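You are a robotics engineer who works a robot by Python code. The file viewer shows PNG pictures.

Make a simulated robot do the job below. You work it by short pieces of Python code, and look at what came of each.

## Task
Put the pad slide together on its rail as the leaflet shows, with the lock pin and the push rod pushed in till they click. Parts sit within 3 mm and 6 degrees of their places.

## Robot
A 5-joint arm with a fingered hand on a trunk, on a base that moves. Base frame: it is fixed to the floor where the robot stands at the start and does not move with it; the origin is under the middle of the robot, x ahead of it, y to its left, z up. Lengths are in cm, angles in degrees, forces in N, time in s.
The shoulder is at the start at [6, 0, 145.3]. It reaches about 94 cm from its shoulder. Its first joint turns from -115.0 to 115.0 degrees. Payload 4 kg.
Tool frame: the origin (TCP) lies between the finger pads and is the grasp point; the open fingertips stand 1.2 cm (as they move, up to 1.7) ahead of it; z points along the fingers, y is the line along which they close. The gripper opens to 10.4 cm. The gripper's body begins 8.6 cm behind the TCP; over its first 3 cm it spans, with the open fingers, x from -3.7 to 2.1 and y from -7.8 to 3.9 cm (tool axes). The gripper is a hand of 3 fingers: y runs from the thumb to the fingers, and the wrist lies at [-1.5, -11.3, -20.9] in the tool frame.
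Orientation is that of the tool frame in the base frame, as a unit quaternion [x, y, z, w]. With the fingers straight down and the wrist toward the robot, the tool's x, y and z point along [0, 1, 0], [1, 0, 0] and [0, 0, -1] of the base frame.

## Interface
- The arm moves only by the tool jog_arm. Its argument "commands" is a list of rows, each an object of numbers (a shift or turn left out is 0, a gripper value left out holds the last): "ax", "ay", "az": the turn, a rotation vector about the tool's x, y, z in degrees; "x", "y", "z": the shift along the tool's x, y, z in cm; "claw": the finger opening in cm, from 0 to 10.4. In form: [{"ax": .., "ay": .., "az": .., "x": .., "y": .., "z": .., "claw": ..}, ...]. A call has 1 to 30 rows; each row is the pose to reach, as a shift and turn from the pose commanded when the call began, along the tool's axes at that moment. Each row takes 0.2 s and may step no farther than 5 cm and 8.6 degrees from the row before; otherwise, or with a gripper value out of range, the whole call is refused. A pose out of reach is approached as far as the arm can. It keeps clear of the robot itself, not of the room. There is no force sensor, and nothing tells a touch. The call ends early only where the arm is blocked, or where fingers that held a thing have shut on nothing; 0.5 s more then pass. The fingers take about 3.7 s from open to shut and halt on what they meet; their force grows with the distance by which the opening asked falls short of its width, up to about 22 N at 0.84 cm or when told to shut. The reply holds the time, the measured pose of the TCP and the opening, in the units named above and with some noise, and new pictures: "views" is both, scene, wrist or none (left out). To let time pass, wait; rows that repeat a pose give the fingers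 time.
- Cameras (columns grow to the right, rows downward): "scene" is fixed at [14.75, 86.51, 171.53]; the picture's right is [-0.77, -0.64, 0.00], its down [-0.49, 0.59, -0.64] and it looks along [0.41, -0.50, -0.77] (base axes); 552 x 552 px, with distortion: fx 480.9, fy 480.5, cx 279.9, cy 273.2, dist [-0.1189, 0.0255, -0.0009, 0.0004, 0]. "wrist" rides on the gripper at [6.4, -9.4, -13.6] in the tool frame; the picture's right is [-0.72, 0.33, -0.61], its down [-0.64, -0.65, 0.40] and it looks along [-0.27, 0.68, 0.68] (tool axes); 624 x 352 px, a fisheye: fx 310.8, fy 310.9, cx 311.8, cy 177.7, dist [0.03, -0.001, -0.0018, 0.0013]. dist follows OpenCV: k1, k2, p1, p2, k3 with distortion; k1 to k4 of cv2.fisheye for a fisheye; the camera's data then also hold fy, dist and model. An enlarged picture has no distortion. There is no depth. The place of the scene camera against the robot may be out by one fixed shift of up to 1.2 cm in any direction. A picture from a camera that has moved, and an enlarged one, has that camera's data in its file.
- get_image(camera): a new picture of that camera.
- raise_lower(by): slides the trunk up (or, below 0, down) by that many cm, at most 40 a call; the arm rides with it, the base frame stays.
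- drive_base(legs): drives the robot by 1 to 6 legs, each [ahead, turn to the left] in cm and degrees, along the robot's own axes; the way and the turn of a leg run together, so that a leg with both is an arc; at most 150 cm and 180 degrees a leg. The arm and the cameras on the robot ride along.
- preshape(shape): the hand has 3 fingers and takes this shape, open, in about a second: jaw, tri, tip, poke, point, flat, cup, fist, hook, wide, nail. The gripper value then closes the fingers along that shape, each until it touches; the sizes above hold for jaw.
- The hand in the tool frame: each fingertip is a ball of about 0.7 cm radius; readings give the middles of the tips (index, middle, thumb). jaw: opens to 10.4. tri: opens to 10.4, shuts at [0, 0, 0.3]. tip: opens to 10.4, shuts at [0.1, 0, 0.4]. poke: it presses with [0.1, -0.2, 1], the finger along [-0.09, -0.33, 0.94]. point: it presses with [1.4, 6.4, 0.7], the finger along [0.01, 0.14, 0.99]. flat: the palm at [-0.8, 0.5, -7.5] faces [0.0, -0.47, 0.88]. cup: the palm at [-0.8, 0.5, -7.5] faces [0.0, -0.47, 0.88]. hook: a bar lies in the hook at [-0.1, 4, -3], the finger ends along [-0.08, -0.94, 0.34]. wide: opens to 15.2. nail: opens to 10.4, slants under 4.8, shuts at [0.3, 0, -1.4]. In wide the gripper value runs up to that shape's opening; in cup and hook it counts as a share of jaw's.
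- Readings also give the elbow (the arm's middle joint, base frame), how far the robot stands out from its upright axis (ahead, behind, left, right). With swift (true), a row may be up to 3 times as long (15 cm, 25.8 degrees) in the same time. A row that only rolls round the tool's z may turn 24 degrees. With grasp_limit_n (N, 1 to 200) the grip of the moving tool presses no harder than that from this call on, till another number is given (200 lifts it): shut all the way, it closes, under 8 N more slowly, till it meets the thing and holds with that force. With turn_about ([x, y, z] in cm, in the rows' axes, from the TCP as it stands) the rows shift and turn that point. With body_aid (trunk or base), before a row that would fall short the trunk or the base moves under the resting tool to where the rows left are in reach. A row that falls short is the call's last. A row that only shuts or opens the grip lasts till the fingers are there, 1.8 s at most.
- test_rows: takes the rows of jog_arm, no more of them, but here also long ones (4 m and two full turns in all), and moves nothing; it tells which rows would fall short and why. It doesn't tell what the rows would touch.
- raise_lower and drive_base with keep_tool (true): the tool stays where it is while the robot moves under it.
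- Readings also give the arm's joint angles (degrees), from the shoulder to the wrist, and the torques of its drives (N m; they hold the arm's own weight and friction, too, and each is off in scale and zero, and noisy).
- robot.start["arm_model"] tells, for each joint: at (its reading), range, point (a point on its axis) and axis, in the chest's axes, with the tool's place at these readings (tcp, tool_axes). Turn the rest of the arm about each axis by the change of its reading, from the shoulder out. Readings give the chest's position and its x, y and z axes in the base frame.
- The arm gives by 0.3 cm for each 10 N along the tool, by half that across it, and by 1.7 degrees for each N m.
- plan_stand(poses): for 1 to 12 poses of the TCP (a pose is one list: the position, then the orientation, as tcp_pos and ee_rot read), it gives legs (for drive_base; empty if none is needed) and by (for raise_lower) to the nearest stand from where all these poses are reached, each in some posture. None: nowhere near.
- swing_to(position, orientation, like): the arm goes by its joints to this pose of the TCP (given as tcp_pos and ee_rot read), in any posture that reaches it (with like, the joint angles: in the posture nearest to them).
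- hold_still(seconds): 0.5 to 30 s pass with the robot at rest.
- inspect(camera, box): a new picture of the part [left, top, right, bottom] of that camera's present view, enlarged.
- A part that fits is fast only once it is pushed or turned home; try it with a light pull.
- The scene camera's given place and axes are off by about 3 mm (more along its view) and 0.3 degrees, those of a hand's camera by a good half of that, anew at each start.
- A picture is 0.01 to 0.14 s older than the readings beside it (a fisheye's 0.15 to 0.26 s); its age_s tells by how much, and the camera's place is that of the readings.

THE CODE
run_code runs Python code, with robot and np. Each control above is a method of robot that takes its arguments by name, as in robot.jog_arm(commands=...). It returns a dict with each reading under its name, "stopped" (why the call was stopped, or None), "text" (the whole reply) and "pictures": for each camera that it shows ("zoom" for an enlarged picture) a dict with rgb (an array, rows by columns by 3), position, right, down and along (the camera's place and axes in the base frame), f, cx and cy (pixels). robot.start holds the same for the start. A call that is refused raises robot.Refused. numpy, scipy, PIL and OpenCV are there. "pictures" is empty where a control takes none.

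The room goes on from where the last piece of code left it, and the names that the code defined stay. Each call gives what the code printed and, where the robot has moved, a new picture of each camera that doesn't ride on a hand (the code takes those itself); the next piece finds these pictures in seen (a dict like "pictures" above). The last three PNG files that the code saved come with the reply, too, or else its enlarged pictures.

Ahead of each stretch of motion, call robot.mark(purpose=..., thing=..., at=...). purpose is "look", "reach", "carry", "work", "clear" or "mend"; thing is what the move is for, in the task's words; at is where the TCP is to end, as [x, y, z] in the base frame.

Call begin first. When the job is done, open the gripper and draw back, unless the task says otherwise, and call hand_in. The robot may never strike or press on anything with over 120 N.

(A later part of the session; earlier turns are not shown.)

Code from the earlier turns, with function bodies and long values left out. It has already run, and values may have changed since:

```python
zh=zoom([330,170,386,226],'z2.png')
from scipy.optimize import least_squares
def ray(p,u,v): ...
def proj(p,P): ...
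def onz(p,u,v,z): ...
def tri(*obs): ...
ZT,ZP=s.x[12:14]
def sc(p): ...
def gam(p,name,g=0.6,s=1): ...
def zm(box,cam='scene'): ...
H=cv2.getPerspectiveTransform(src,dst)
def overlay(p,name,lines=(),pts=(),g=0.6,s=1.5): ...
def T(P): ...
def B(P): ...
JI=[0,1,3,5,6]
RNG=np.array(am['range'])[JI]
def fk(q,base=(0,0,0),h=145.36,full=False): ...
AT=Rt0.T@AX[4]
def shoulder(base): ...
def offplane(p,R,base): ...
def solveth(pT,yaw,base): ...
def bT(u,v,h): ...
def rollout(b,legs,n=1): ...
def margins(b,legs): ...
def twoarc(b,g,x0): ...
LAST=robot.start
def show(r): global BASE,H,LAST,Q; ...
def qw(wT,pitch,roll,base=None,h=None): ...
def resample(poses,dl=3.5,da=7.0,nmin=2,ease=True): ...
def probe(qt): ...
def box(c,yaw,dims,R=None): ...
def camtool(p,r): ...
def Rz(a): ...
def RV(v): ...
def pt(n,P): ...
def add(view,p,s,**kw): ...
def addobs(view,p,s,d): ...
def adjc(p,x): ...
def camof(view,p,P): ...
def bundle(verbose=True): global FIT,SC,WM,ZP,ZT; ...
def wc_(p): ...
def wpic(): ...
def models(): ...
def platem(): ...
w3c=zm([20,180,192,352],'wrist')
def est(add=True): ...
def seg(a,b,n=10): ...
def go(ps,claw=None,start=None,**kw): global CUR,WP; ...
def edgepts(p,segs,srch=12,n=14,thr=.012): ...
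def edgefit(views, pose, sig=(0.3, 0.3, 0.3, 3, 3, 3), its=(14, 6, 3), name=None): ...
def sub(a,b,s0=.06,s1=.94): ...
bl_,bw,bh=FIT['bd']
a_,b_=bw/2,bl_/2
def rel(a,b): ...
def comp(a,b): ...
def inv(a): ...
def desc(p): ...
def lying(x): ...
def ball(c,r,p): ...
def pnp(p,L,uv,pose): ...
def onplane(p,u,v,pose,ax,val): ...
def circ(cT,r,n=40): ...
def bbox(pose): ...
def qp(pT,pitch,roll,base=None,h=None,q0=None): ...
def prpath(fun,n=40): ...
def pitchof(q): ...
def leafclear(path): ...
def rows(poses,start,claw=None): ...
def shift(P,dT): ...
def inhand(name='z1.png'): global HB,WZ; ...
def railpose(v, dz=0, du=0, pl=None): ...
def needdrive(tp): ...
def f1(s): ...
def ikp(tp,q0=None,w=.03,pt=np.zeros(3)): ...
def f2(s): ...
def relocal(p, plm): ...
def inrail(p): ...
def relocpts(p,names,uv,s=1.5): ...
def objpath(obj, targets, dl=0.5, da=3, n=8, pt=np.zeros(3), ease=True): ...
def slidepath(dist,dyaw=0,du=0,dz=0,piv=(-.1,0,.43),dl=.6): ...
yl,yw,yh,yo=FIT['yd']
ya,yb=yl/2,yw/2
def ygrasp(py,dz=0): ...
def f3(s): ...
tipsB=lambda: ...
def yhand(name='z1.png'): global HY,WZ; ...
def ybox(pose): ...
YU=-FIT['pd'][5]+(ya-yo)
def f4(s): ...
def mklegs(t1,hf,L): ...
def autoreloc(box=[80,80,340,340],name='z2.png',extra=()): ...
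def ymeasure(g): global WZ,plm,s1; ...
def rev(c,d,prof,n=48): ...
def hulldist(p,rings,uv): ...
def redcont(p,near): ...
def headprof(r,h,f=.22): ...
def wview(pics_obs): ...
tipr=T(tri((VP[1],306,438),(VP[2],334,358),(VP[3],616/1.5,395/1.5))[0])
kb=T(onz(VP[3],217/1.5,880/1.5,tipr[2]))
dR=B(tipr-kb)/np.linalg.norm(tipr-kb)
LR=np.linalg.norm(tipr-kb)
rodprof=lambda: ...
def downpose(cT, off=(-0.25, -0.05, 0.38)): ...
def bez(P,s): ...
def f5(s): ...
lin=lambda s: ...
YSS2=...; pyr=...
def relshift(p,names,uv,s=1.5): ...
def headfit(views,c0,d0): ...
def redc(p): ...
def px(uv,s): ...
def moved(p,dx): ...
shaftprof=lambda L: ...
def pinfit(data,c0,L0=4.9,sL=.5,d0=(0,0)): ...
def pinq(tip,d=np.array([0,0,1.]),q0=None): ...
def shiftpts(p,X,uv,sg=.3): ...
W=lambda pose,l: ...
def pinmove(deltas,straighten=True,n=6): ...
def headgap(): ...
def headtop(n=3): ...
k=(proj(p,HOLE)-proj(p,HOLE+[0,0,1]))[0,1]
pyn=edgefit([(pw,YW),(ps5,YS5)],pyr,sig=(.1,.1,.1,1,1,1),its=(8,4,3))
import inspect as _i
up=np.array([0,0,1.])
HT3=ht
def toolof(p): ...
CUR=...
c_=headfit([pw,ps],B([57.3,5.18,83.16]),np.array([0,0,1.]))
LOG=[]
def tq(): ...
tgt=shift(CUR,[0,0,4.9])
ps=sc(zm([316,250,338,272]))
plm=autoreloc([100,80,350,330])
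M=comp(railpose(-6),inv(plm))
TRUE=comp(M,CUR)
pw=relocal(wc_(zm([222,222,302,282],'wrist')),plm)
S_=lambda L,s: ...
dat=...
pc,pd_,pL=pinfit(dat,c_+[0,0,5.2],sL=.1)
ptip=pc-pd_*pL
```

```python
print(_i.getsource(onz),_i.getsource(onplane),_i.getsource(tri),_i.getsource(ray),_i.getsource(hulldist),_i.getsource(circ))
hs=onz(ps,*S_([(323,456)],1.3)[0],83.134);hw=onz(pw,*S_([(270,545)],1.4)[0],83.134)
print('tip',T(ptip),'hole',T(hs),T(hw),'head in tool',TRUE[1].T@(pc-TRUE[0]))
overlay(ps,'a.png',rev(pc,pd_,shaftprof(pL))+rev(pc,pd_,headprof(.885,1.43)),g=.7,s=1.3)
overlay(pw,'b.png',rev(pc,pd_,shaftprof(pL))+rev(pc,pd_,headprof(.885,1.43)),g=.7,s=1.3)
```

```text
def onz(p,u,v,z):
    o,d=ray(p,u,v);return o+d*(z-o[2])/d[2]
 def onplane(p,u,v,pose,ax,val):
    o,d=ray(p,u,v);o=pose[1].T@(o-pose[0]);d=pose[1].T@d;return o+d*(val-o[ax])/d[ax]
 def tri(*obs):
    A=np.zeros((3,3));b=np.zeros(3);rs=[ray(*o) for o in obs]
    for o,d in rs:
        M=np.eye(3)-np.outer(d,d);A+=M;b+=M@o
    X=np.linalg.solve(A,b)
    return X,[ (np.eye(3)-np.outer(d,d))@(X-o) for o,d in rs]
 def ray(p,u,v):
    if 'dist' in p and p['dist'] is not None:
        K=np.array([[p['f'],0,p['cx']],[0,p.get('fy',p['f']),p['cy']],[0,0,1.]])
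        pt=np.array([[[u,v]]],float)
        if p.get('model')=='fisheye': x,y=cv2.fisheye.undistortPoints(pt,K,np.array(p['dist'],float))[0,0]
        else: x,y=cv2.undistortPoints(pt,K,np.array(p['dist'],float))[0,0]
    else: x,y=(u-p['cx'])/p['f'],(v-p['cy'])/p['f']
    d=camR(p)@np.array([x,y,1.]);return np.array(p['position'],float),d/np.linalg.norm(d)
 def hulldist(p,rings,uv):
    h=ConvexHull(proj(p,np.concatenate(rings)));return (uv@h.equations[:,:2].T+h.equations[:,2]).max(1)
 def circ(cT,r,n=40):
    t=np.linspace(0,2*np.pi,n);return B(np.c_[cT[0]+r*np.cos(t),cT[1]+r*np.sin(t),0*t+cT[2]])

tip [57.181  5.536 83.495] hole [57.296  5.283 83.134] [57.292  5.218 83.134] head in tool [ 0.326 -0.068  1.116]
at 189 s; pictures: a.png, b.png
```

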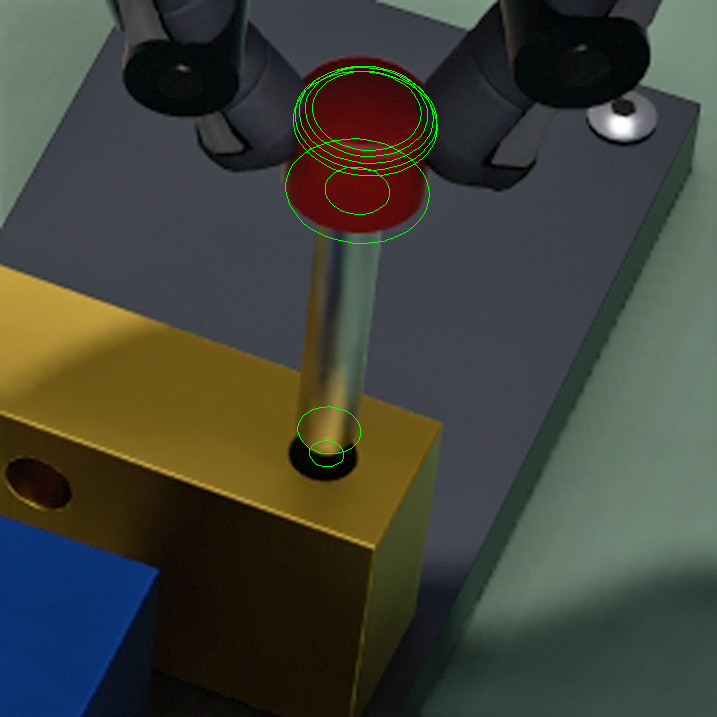

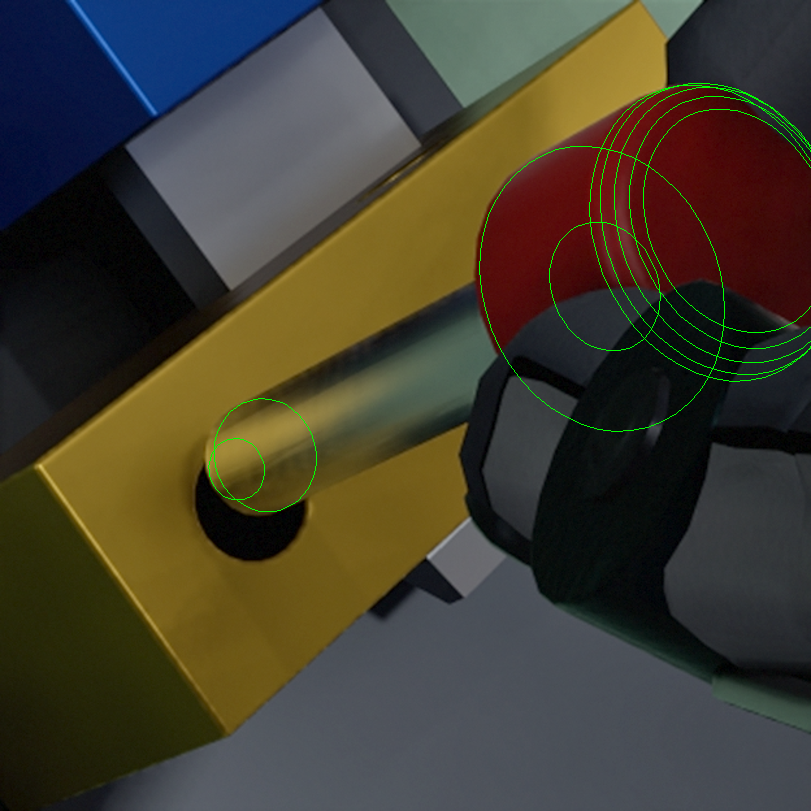

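```python
robot.mark(purpose='work',thing='lock pin',at=[float(v) for v in shift(CUR,[.1,-.33,-5.3])[0]])
r=go([shift(CUR,[.07,-.22,0]),shift(CUR,[.1,-.3,-.15]),shift(CUR,[.1,-.3,-.7]),shift(CUR,[.1,-.3,-1.4])])
ps=sc(zm([316,250,338,272]))
overlay(ps,'a.png',[np.array([c_,c_+up*5])],g=.7,s=1.3)
plm=autoreloc([100,80,350,330]);M=comp(railpose(-6),inv(plm));TRUE=comp(M,CUR);print('true tcp',T(TRUE[0]),TRUE[1].T@(c_-TRUE[0]))
pw=relocal(wc_(zm([222,202,322,282],'wrist')),plm); overlay(pw,'b.png',[np.array([c_,c_+up*5])],g=.7,s=1.2)
```

```text
t 190.8 stop None | tcpT [57.336  4.919 88.36 ] fkT [57.469  4.969 88.649] open 1.84 | baseT [ 26.187  -1.561 147.11 ] -76.99 [25.71, 5.16, -61.7]
  q [-96.6  91.4 116.2 -65.3   1.7] tau [ -0.32 -15.83   2.79  -0.68   0.13] tips [[0.28, 1.41, 0.24], [-0.93, -0.29, -5.77], [0.31, -1.32, 0.2]] yT [0.95  0.313 0.011] zT [ 0.005  0.02  -1.   ]
["joints allow a turn about the tool's z of: [0.0, 0.0]"]
  estT [57.382  4.811 88.446] y [0.95  0.312 0.012] z [ 0.005  0.021 -1.   ]
  edgefit [-0.01   0.048 -0.182 -0.002  0.006 -0.006] sd [0.035 0.013 0.051 0.14  0.135 0.13 ] med 0.25 106
true tcp [57.418  4.865 88.286] [ 0.274 -0.054  5.148]
at 191 s; pictures: scene, a.png, z2.png, b.png
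```

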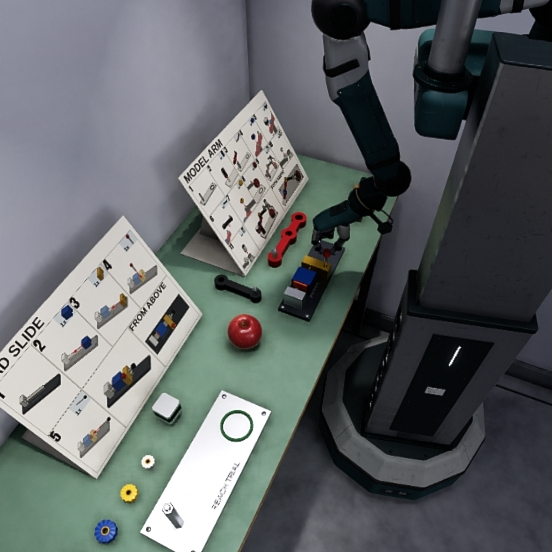

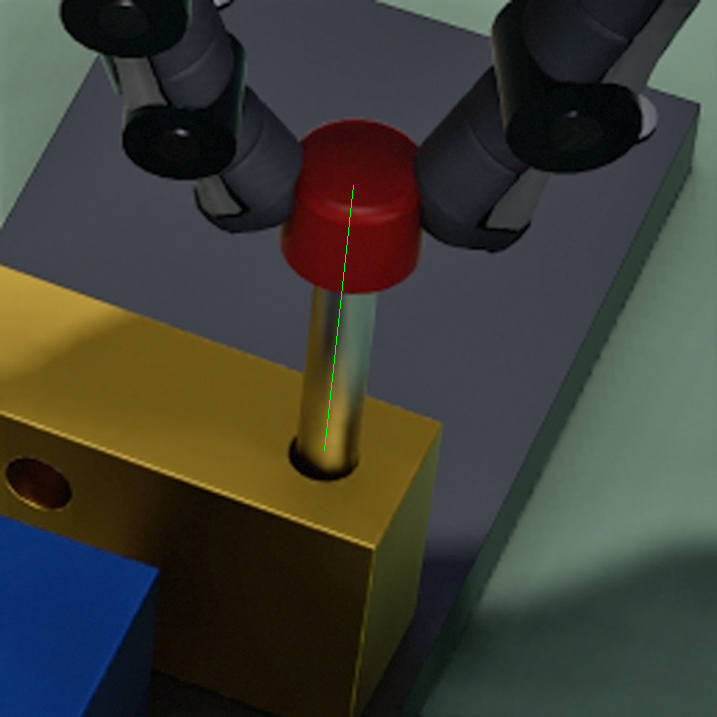

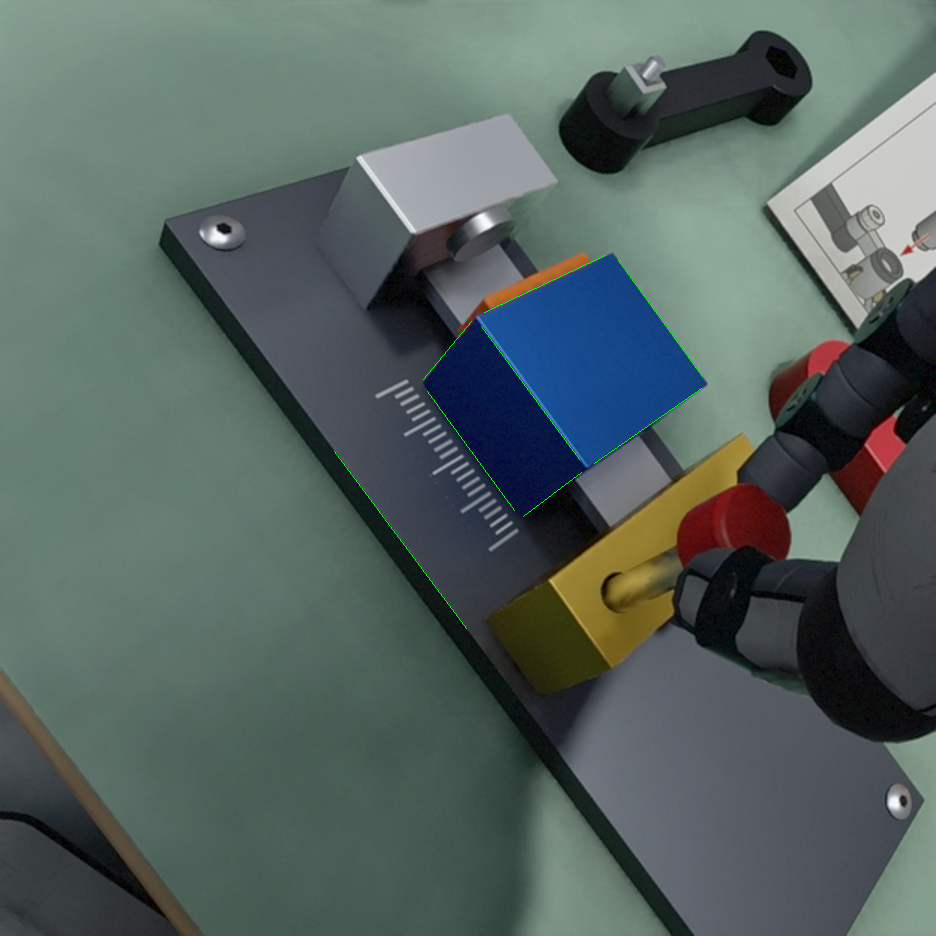

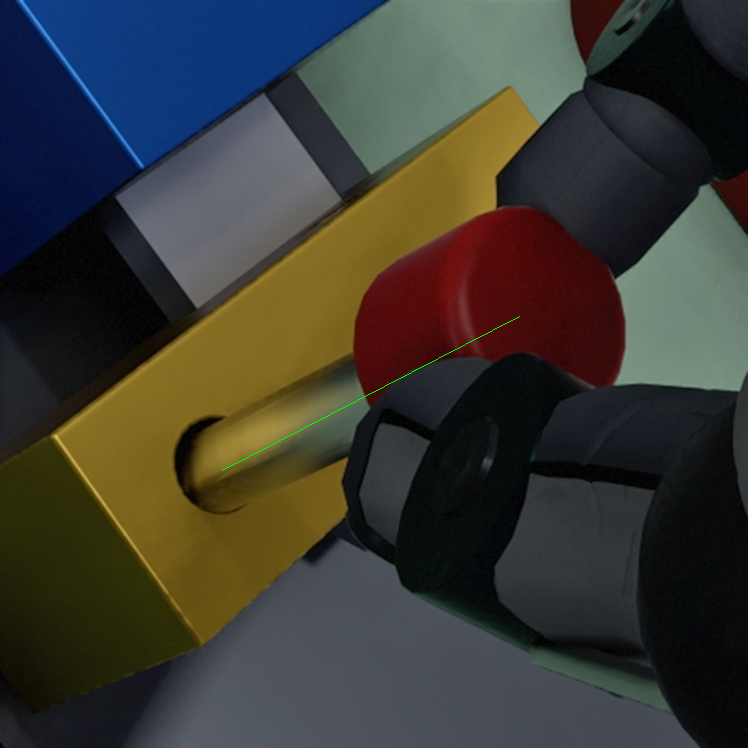

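```python
r=go([shift(CUR,[0.02,0,-z]) for z in [.6,1.4,2.2,2.9,3.5,3.95,4.25,4.5]])
ht,_=headtop();print('gap',(HT3-ht)/k,'F',(tq()[3]+.67)/.113)
ps=sc(zm([316,255,338,277]));gam(ps,'a.png',.7,1.2)
pw=zm([222,202,322,282],'wrist'); gam(pw,'b.png',.7,1.2)
```

```text
t 192.7 stop None | tcpT [57.485  4.972 84.37 ] fkT [57.252  5.112 84.358] open 1.71 | baseT [ 25.93   -1.439 146.95 ] -76.98 [25.7, 5.16, -61.7]
  q [-96.6  97.9 108.3 -63.8   1.7] tau [  0.55 -12.57   1.38   0.34  -0.11] tips [[0.11, 1.26, 0.28], [-0.85, -0.33, -5.94], [0.14, -1.32, 0.23]] yT [0.949 0.314 0.014] zT [ 0.008  0.02  -1.   ]
["joints allow a turn about the tool's z of: [0.0, 0.0]"]
  estT [57.482  5.096 84.435] y [0.95  0.312 0.013] z [ 0.007  0.022 -1.   ]
gap 0.09573917795389095 F 8.938053097345133
at 193 s; pictures: scene, a.png, b.png
```

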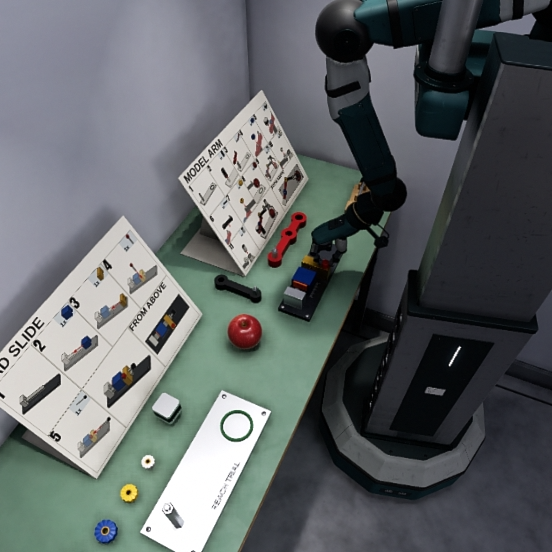

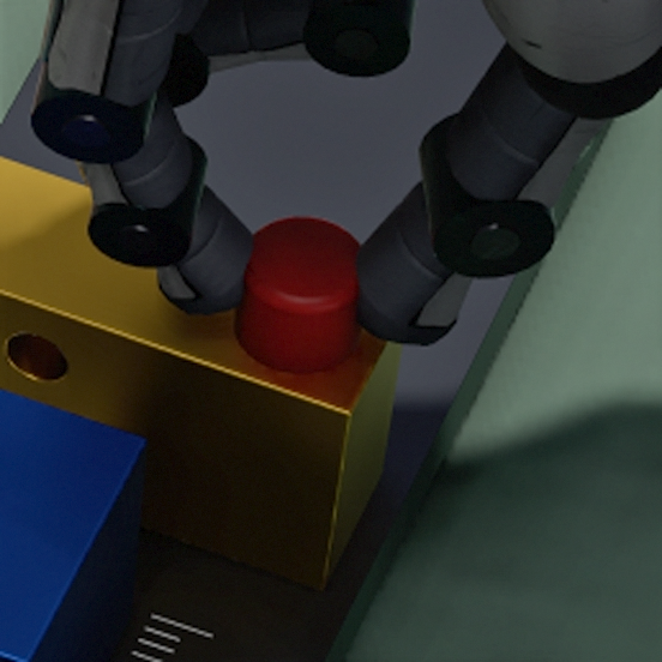

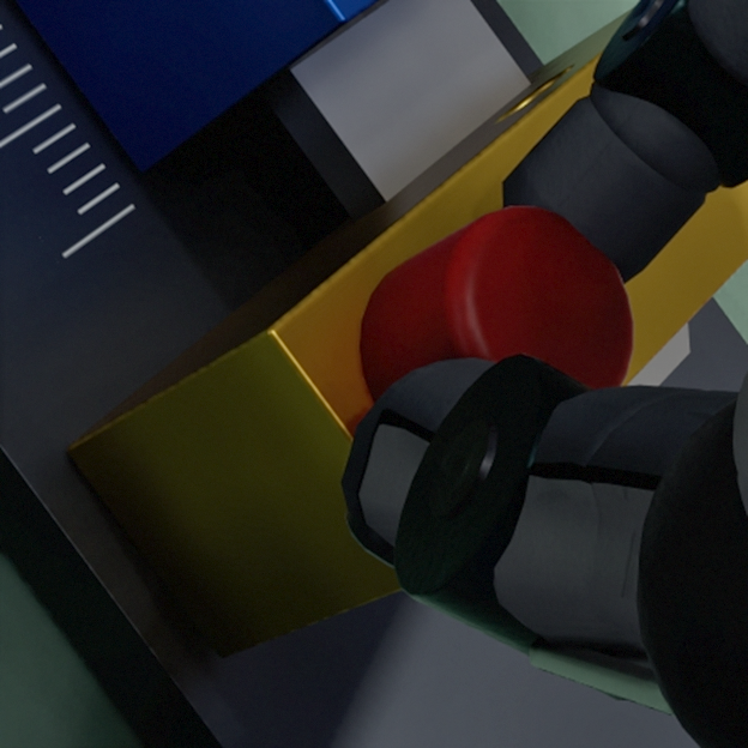

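```python
r=go([shift(CUR,[-0.03,0.02,-z]) for z in [.22,.42]])
ht,_=headtop();print('gap',(HT3-ht)/k,'F',(tq()[3]+.67)/.113)
ps=sc(zm([316,255,338,277]));gam(ps,'a.png',.7,1.2)
pw=zm([222,202,322,282],'wrist'); gam(pw,'b.png',.7,1.2)
```

```text
t 193.4 stop None | tcpT [57.424  5.092 84.22 ] fkT [57.355  5.147 84.226] open 1.78 | baseT [ 25.936  -1.492 146.95 ] -77.0 [25.71, 5.16, -61.7]
  q [-96.7  98.2 107.9 -64.    1.8] tau [ 1.76 -7.73  0.99  1.66 -0.17] tips [[0.11, 1.26, 0.28], [-0.85, -0.33, -5.94], [0.27, -1.42, 0.2]] yT [0.95  0.313 0.016] zT [ 0.009  0.021 -1.   ]
["joints allow a turn about the tool's z of: [0.0, 0.0]"]
  estT [57.447  4.997 84.261] y [0.95  0.312 0.017] z [ 0.01   0.023 -1.   ]
gap 0.06200753305345867 F 20.61946902654867
at 193 s; pictures: scene, a.png, b.png
```

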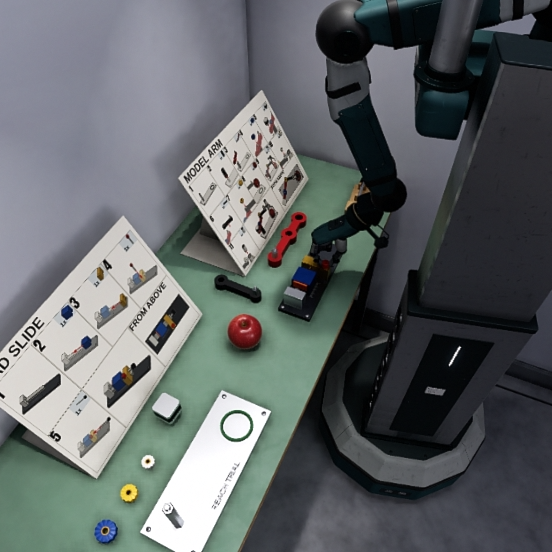

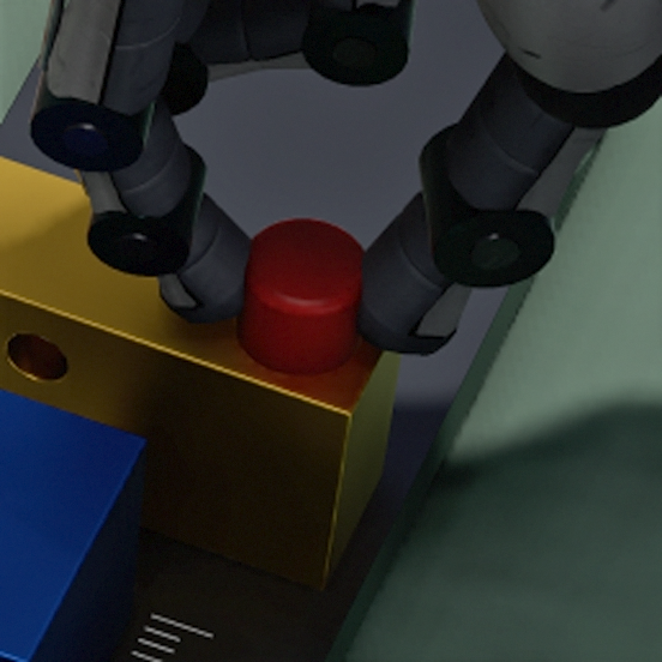

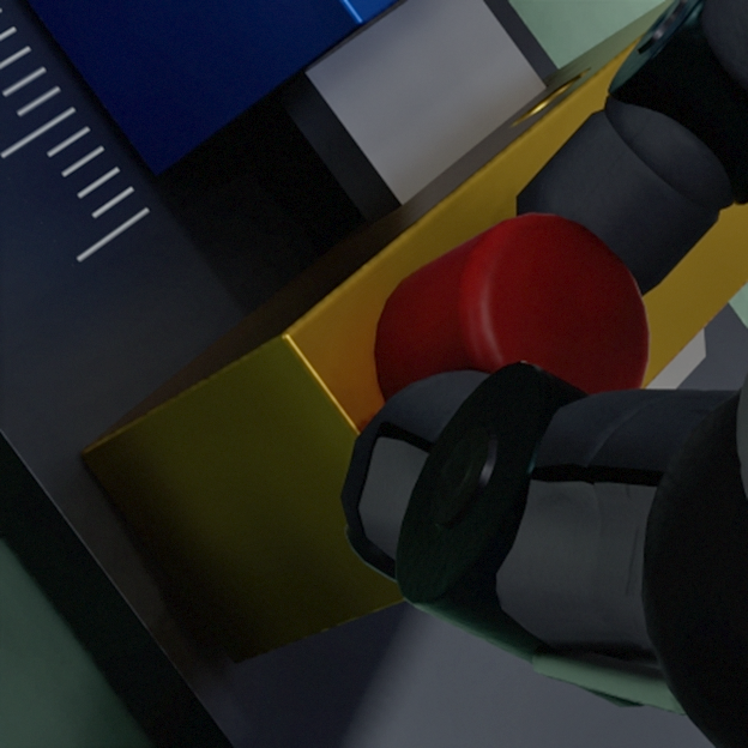

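```python
robot.mark(purpose='clear',thing='lock pin',at=[float(v) for v in shift(CUR,[0,-.5,3.2])[0]])
r=go([shift(CUR,d) for d in [[0,0,.6],[0,0,.6],[0,0,1.4],[0,-.1,2.7],[0,-.5,4.0]]],claw=[0,3.6,3.8,3.8,3.8])
ht,_=headtop();print('gap',(HT3-ht)/k)
ps=sc(zm([316,255,338,277]));gam(ps,'a.png',.7,1.2)
pw=zm([222,182,352,282],'wrist'); gam(pw,'b.png',.7,1.2)
p=sc(zm([335,175,380,220]));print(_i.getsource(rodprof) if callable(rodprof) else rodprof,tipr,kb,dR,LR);gam(p,'c.png',.6,1.6)
```

```text
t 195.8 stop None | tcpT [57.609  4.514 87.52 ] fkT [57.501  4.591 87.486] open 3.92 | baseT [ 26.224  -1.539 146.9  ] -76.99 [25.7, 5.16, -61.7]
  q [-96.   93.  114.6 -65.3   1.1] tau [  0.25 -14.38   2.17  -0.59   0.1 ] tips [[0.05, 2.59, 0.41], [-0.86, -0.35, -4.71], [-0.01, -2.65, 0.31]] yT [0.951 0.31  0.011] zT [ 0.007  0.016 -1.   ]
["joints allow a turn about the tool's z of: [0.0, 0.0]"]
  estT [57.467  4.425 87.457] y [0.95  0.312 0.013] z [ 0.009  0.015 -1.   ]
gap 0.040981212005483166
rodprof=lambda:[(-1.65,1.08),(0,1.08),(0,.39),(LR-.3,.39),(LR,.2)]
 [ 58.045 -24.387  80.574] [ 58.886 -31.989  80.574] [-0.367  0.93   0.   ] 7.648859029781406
at 196 s; pictures: scene, a.png, b.png, c.png
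```

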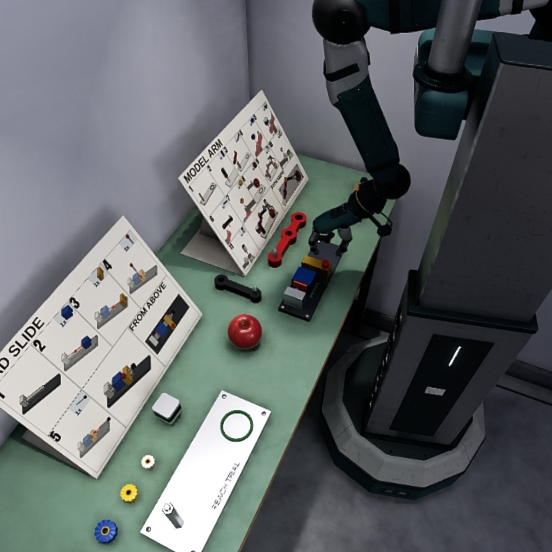

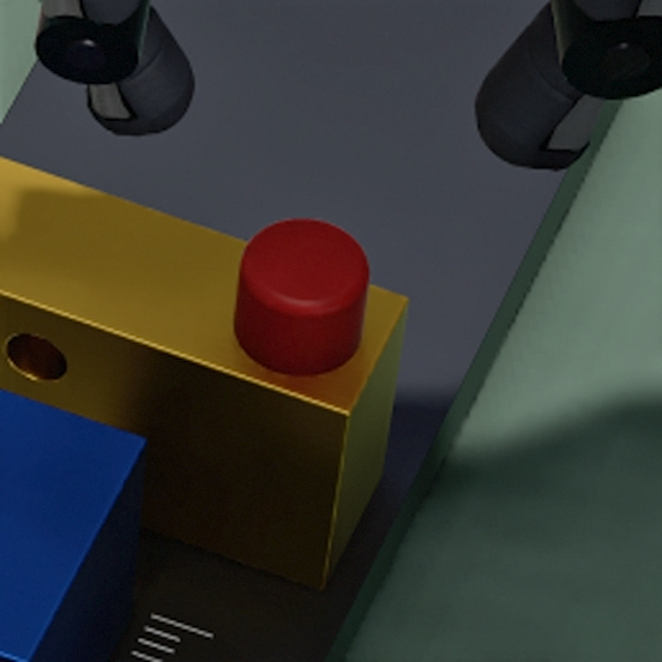

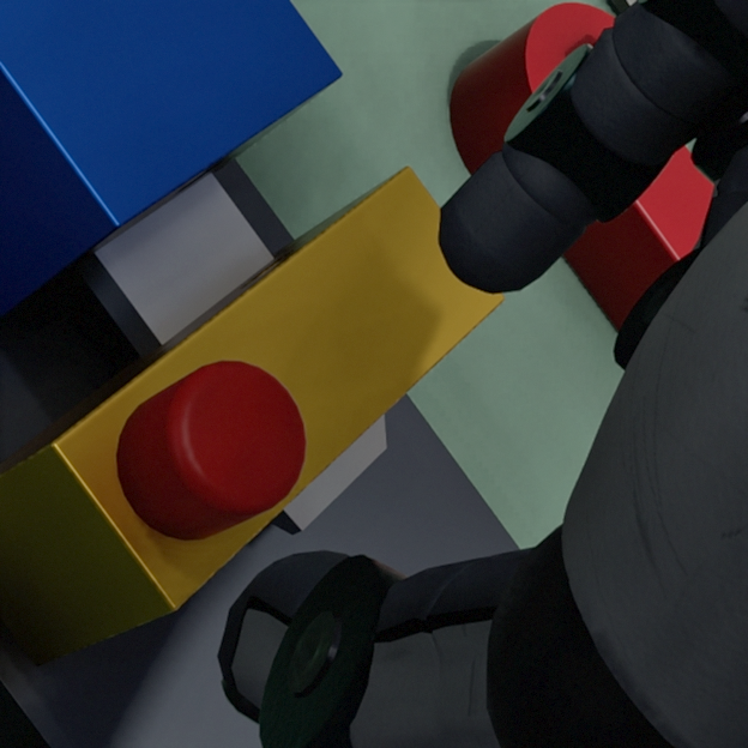

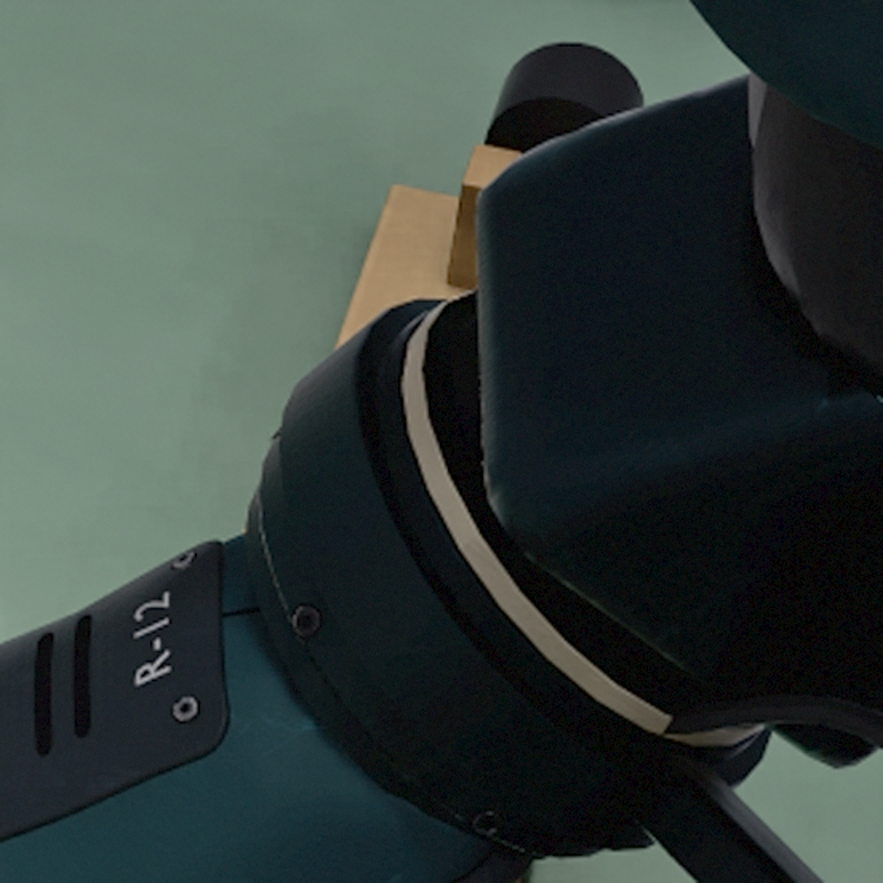

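```python
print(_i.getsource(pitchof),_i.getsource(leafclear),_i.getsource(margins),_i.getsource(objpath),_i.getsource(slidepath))
def qyaw(pT,pitch,yaw,q0=None):
    # roll so that the tool's x points along yaw (table frame)
    q0=Q if q0 is None else q0
    mk=lambda x:np.array([x[0],x[1],x[2],pitch+90-x[1]-x[2],x[3]])
    def f(x):
        p,R=fk(mk(x),BASE,H);xt=T(R[:,0]);return np.r_[p-B(pT),(np.degrees(np.arctan2(xt[1],xt[0]))-yaw+180)%360-180]
    s=least_squares(f,np.r_[q0[0],q0[1],max(q0[2],30),q0[4]]);assert s.cost<1e-3,s.cost;return mk(s.x)
dRT=T(dR);G=kb-dRT*.85
for nm,pT,yaw in [('grasp',G,96.3),('pre',[60.7,-7,82.1],89.6),('end',[60.75,2.5,82.1],89.6)]:
    for pitch in [90,80,70]:
        q=qyaw(pT,pitch,yaw);p,R,pts=fk(q,BASE,H,True)
        print(nm,pitch,q.round(1),'x',T(R[:,0]),'y',T(R[:,1]),'elbow',T(pts[2]).round(1),'wrist',T(pts[3]).round(1))
print(T(pts[0]),T(pts[1]),RNG)
```

```text
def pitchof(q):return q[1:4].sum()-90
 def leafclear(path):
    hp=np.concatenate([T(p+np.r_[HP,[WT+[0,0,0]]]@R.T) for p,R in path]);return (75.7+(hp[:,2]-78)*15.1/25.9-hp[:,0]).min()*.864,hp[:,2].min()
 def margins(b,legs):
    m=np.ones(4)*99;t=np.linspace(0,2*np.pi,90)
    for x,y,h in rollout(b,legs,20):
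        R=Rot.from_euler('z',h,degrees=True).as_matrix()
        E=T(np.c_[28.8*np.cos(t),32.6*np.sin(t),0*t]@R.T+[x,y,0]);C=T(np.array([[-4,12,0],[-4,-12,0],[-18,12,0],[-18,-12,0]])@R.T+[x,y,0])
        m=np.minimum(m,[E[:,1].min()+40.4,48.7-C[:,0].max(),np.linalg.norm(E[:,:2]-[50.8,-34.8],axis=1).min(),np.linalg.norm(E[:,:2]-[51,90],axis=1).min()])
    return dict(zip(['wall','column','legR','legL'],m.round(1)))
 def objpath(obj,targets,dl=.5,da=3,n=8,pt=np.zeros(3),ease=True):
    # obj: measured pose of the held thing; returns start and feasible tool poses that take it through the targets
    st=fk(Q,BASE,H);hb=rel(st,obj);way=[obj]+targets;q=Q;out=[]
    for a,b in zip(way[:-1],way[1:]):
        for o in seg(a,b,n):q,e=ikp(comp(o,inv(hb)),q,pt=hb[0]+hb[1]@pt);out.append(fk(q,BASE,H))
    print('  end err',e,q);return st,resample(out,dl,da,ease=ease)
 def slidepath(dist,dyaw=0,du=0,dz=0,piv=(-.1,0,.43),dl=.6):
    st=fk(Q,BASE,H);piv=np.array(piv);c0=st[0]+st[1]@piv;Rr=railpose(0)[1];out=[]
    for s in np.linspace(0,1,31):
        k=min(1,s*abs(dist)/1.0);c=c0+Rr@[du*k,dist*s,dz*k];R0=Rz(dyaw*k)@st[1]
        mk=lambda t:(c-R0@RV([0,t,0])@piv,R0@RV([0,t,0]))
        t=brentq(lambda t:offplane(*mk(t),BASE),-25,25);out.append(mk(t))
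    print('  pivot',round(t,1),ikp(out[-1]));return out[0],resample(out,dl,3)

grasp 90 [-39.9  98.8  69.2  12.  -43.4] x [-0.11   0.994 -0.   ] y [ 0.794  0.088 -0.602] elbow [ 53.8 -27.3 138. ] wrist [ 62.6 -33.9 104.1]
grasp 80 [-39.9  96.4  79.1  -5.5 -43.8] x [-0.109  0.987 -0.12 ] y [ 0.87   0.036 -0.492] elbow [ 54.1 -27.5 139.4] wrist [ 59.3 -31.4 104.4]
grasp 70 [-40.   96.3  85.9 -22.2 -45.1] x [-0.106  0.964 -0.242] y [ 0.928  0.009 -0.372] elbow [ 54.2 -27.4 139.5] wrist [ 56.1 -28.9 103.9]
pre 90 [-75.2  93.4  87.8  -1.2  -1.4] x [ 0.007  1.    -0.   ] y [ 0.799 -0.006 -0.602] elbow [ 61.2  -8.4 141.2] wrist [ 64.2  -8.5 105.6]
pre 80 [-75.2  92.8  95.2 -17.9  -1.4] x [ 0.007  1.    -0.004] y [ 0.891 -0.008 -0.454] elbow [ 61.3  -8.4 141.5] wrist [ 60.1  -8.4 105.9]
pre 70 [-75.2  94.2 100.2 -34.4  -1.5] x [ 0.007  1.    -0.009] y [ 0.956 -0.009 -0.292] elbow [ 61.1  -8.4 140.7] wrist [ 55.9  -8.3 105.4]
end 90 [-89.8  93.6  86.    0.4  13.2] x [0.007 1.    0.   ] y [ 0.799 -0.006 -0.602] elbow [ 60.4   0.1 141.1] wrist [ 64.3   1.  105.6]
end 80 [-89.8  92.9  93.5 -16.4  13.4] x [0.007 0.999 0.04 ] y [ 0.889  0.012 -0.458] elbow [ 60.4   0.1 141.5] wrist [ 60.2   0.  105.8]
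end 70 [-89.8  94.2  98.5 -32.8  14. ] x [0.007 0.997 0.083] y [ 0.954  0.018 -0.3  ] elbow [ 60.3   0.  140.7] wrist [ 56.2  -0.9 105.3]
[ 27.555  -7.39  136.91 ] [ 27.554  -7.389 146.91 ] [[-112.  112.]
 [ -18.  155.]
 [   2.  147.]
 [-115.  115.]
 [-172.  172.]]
at 196 s; pictures: none, as the robot has not moved
```

```python
import os,glob
print(os.getcwd(),sorted(glob.glob('*.png'))[:80])
pics={n:v for n,v in globals().items() if isinstance(v,dict) and 'rgb' in v}
for n,v in pics.items():
    try:
        q_=proj(v,B(kb))[0];h_,w_=v['rgb'].shape[:2]
        if 0<q_[0]<w_ and 0<q_[1]<h_:print(n,v['f'],q_,T(v['position']))
    except Exception as e:pass
p,R,pts=fk(Q,BASE,H,True)
pz=sc(zm([320,130,440,250]))
ax=np.cross(pts[2]-pts[1],pts[3]-pts[2]);ax/=np.linalg.norm(ax)
overlay(pz,'a.png',rev(pts[3],ax,[(-5,4),(5,4)])+rev(pts[3],R@AT,[(7,4)]),g=.45,s=1.7)
pz2=sc(zm([270,90,552,400]))
overlay(pz2,'b.png',[B(np.array([[-20,v,0],[90,v,0]])) for v in (-42,)]+[B(np.array([[48.7,v,ZT],[100,v,ZT]])) for v in (-38,-42)],g=.5,s=1.7)
```

```text
/workdir/runs/start0 ['a.png', 'b.png', 'c.png', 'w.png', 'z1.png', 'z2.png', 'z3.png']
z2 1544.0 [414.551  63.085] [ 36.916  79.616 171.53 ]
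zh 4651.2 [373.701 140.368] [ 36.916  79.616 171.53 ]
wc 1592.6 [455.569 600.807] [ 20.102  12.124 115.48 ]
S0 480.9 [368.083 184.066] [ 36.916  79.616 171.53 ]
W0 310.8 [437.287 350.365] [ 20.102  12.124 115.48 ]
S1i 480.9 [368.083 184.066] [ 36.916  79.616 171.53 ]
w3c 553.8 [157.659 591.225] [ 65.337 -27.42  102.35 ]
at 196 s; pictures: a.png, b.png
```

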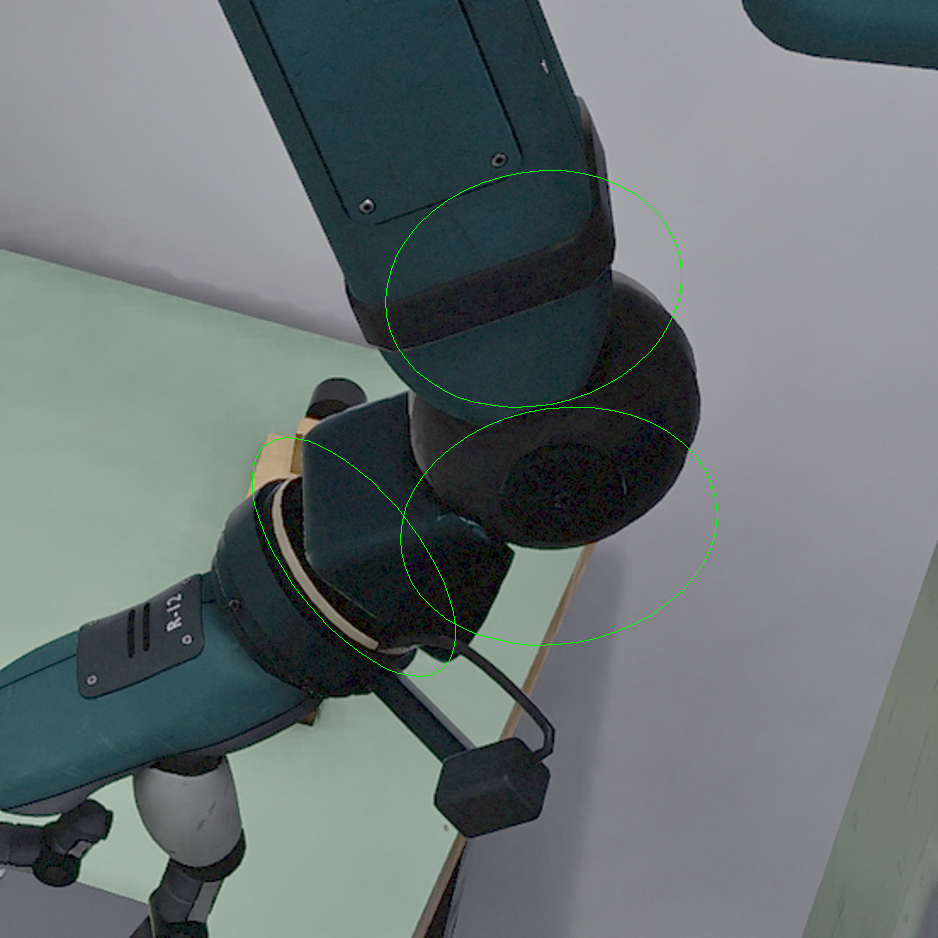

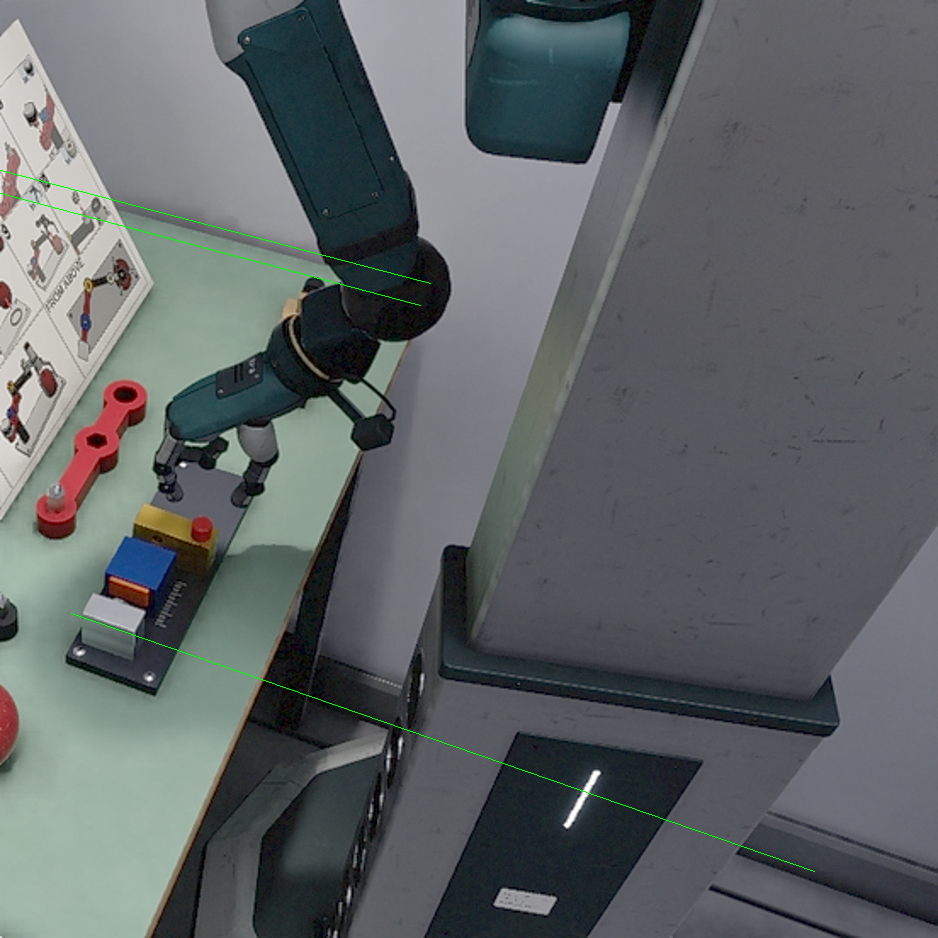

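```python
gam(zh,'a.png',.6,1.7);gam(w3c,'b.png',.6,1.5)
print([n for n in pics])
```

```text
['z1', 'z2', 'za', 'zb', 'zc', 'zd', 'ze', 'zf', 'zg', 'zh', 'zi', 'wa', 'wb', 'wc', 'zj', 'zk', 'S0', 'zl', 'wd', 'we', 'zn', '_', 'W0', 'W1', 'ps', 'S1i', 'W2', 'w2a', 'w2b', 'w2c', 'W3', 'w3a', 'w3b', 'w3c', 'WP', 'w4a', 'w4c', 'w4b', 'w5b', 'w6b', 'w7', 'p7', 'w8', 'p8', 'w9', 'w10', 'WZ', 's1', 'wp1', 'wp2', 's2', 's3', 'wy', 'wt', 'pr', 'wq', 's4', 'pw', 's5', 'ps5', 'sa', 'sb']
at 196 s; pictures: a.png, b.png
```

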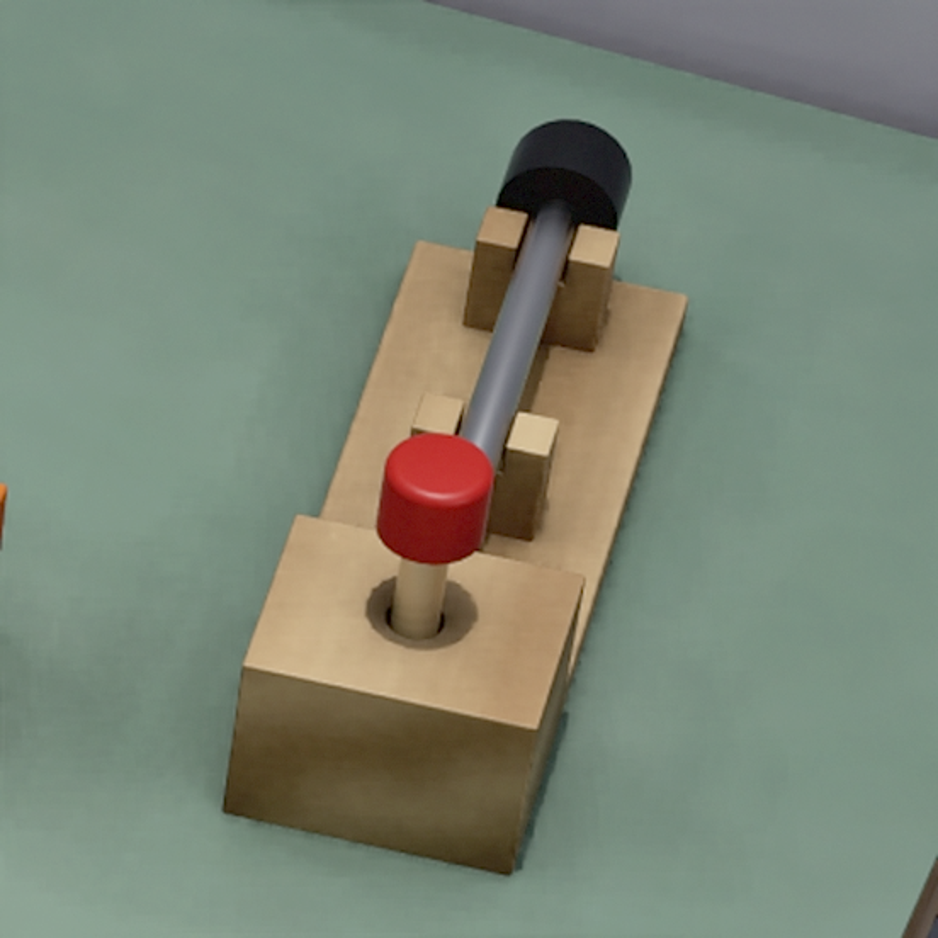

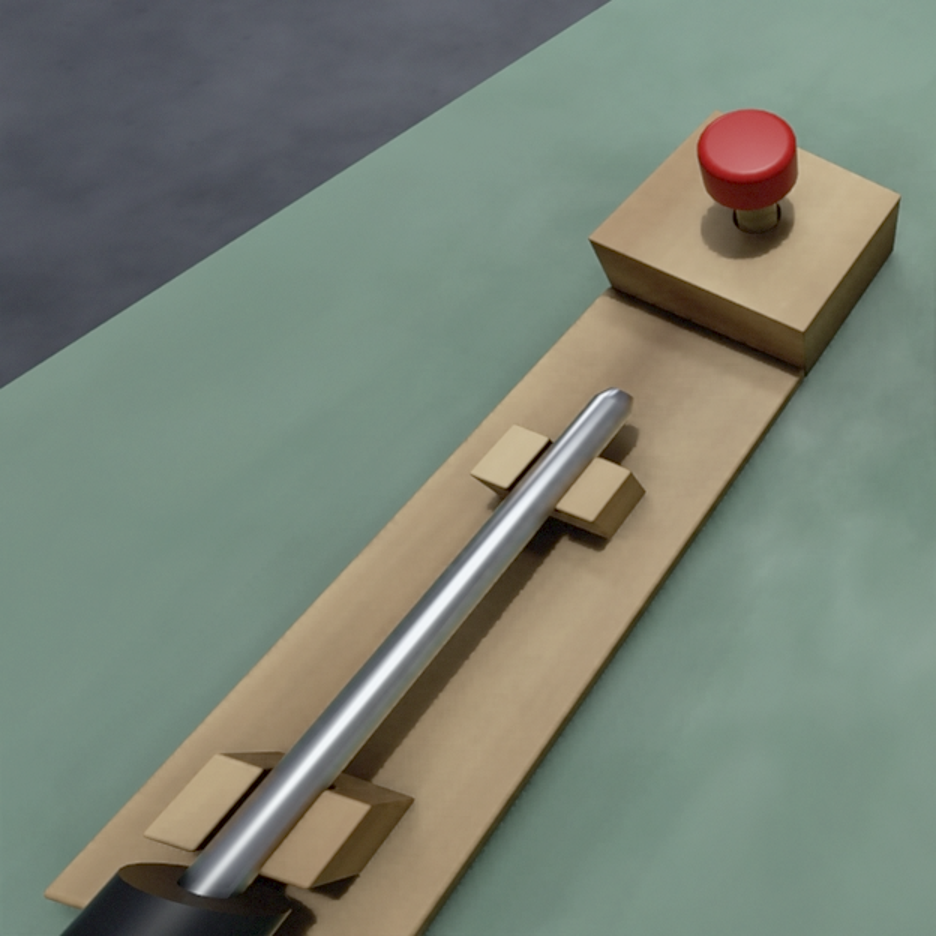

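```python
plm=autoreloc([100,80,350,330]);M=comp(railpose(-6),inv(plm));TRUE=comp(M,CUR);print('true tcp',T(TRUE[0]),T(CUR[0]))
pw=relocal(wc_(zm([200,120,400,300],'wrist')),plm)
ps=sc(zm([262,235,342,315]))
gam(pw,'a.png',.6,1.5);gam(ps,'b.png',.6,1.7)
ph=sc(zm([305,255,327,277]));gam(ph,'c.png',.6,1.7)
print(ya,yb,yh,YU,YSS2,inrail(pyr),inrail(pyn),a_,b_,bh)
```

```text
edgefit [-0.006 -0.042 -0.122 -0.016 -0.018  0.034] sd [0.035 0.013 0.049 0.139 0.134 0.129] med 0.24 107
true tcp [57.515  4.517 87.424] [57.467  4.425 87.457]
3.4247646465196655 1.164283102090827 3.863981633806833 -1.1596506924359673 [(array([-3.014,  1.164,  3.864]), array([3.014, 1.164, 3.864])), (array([3.425, 1.025, 3.864]), array([ 3.425, -1.025,  3.864])), (array([ 3.082, -1.164,  3.864]), array([-2.74 , -1.164,  3.864])), (array([-3.425,  1.164,  3.632]), array([-3.425,  1.164,  0.232])), (array([-3.425,  0.931,  3.864]), array([-3.425, -0.466,  3.864])), (array([-3.425, -1.164,  3.632]), array([-3.425, -1.164,  0.232]))] (array([-1.16 ,  0.043,  0.08 ]), array([ 0.006, -0.039, -0.303])) (array([-1.089, -0.006,  0.142]), array([-0.748, -1.253,  0.442])) 2.274937894894485 2.1720446249981444 3.858967374553333
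at 196 s; pictures: a.png, b.png, c.png
```

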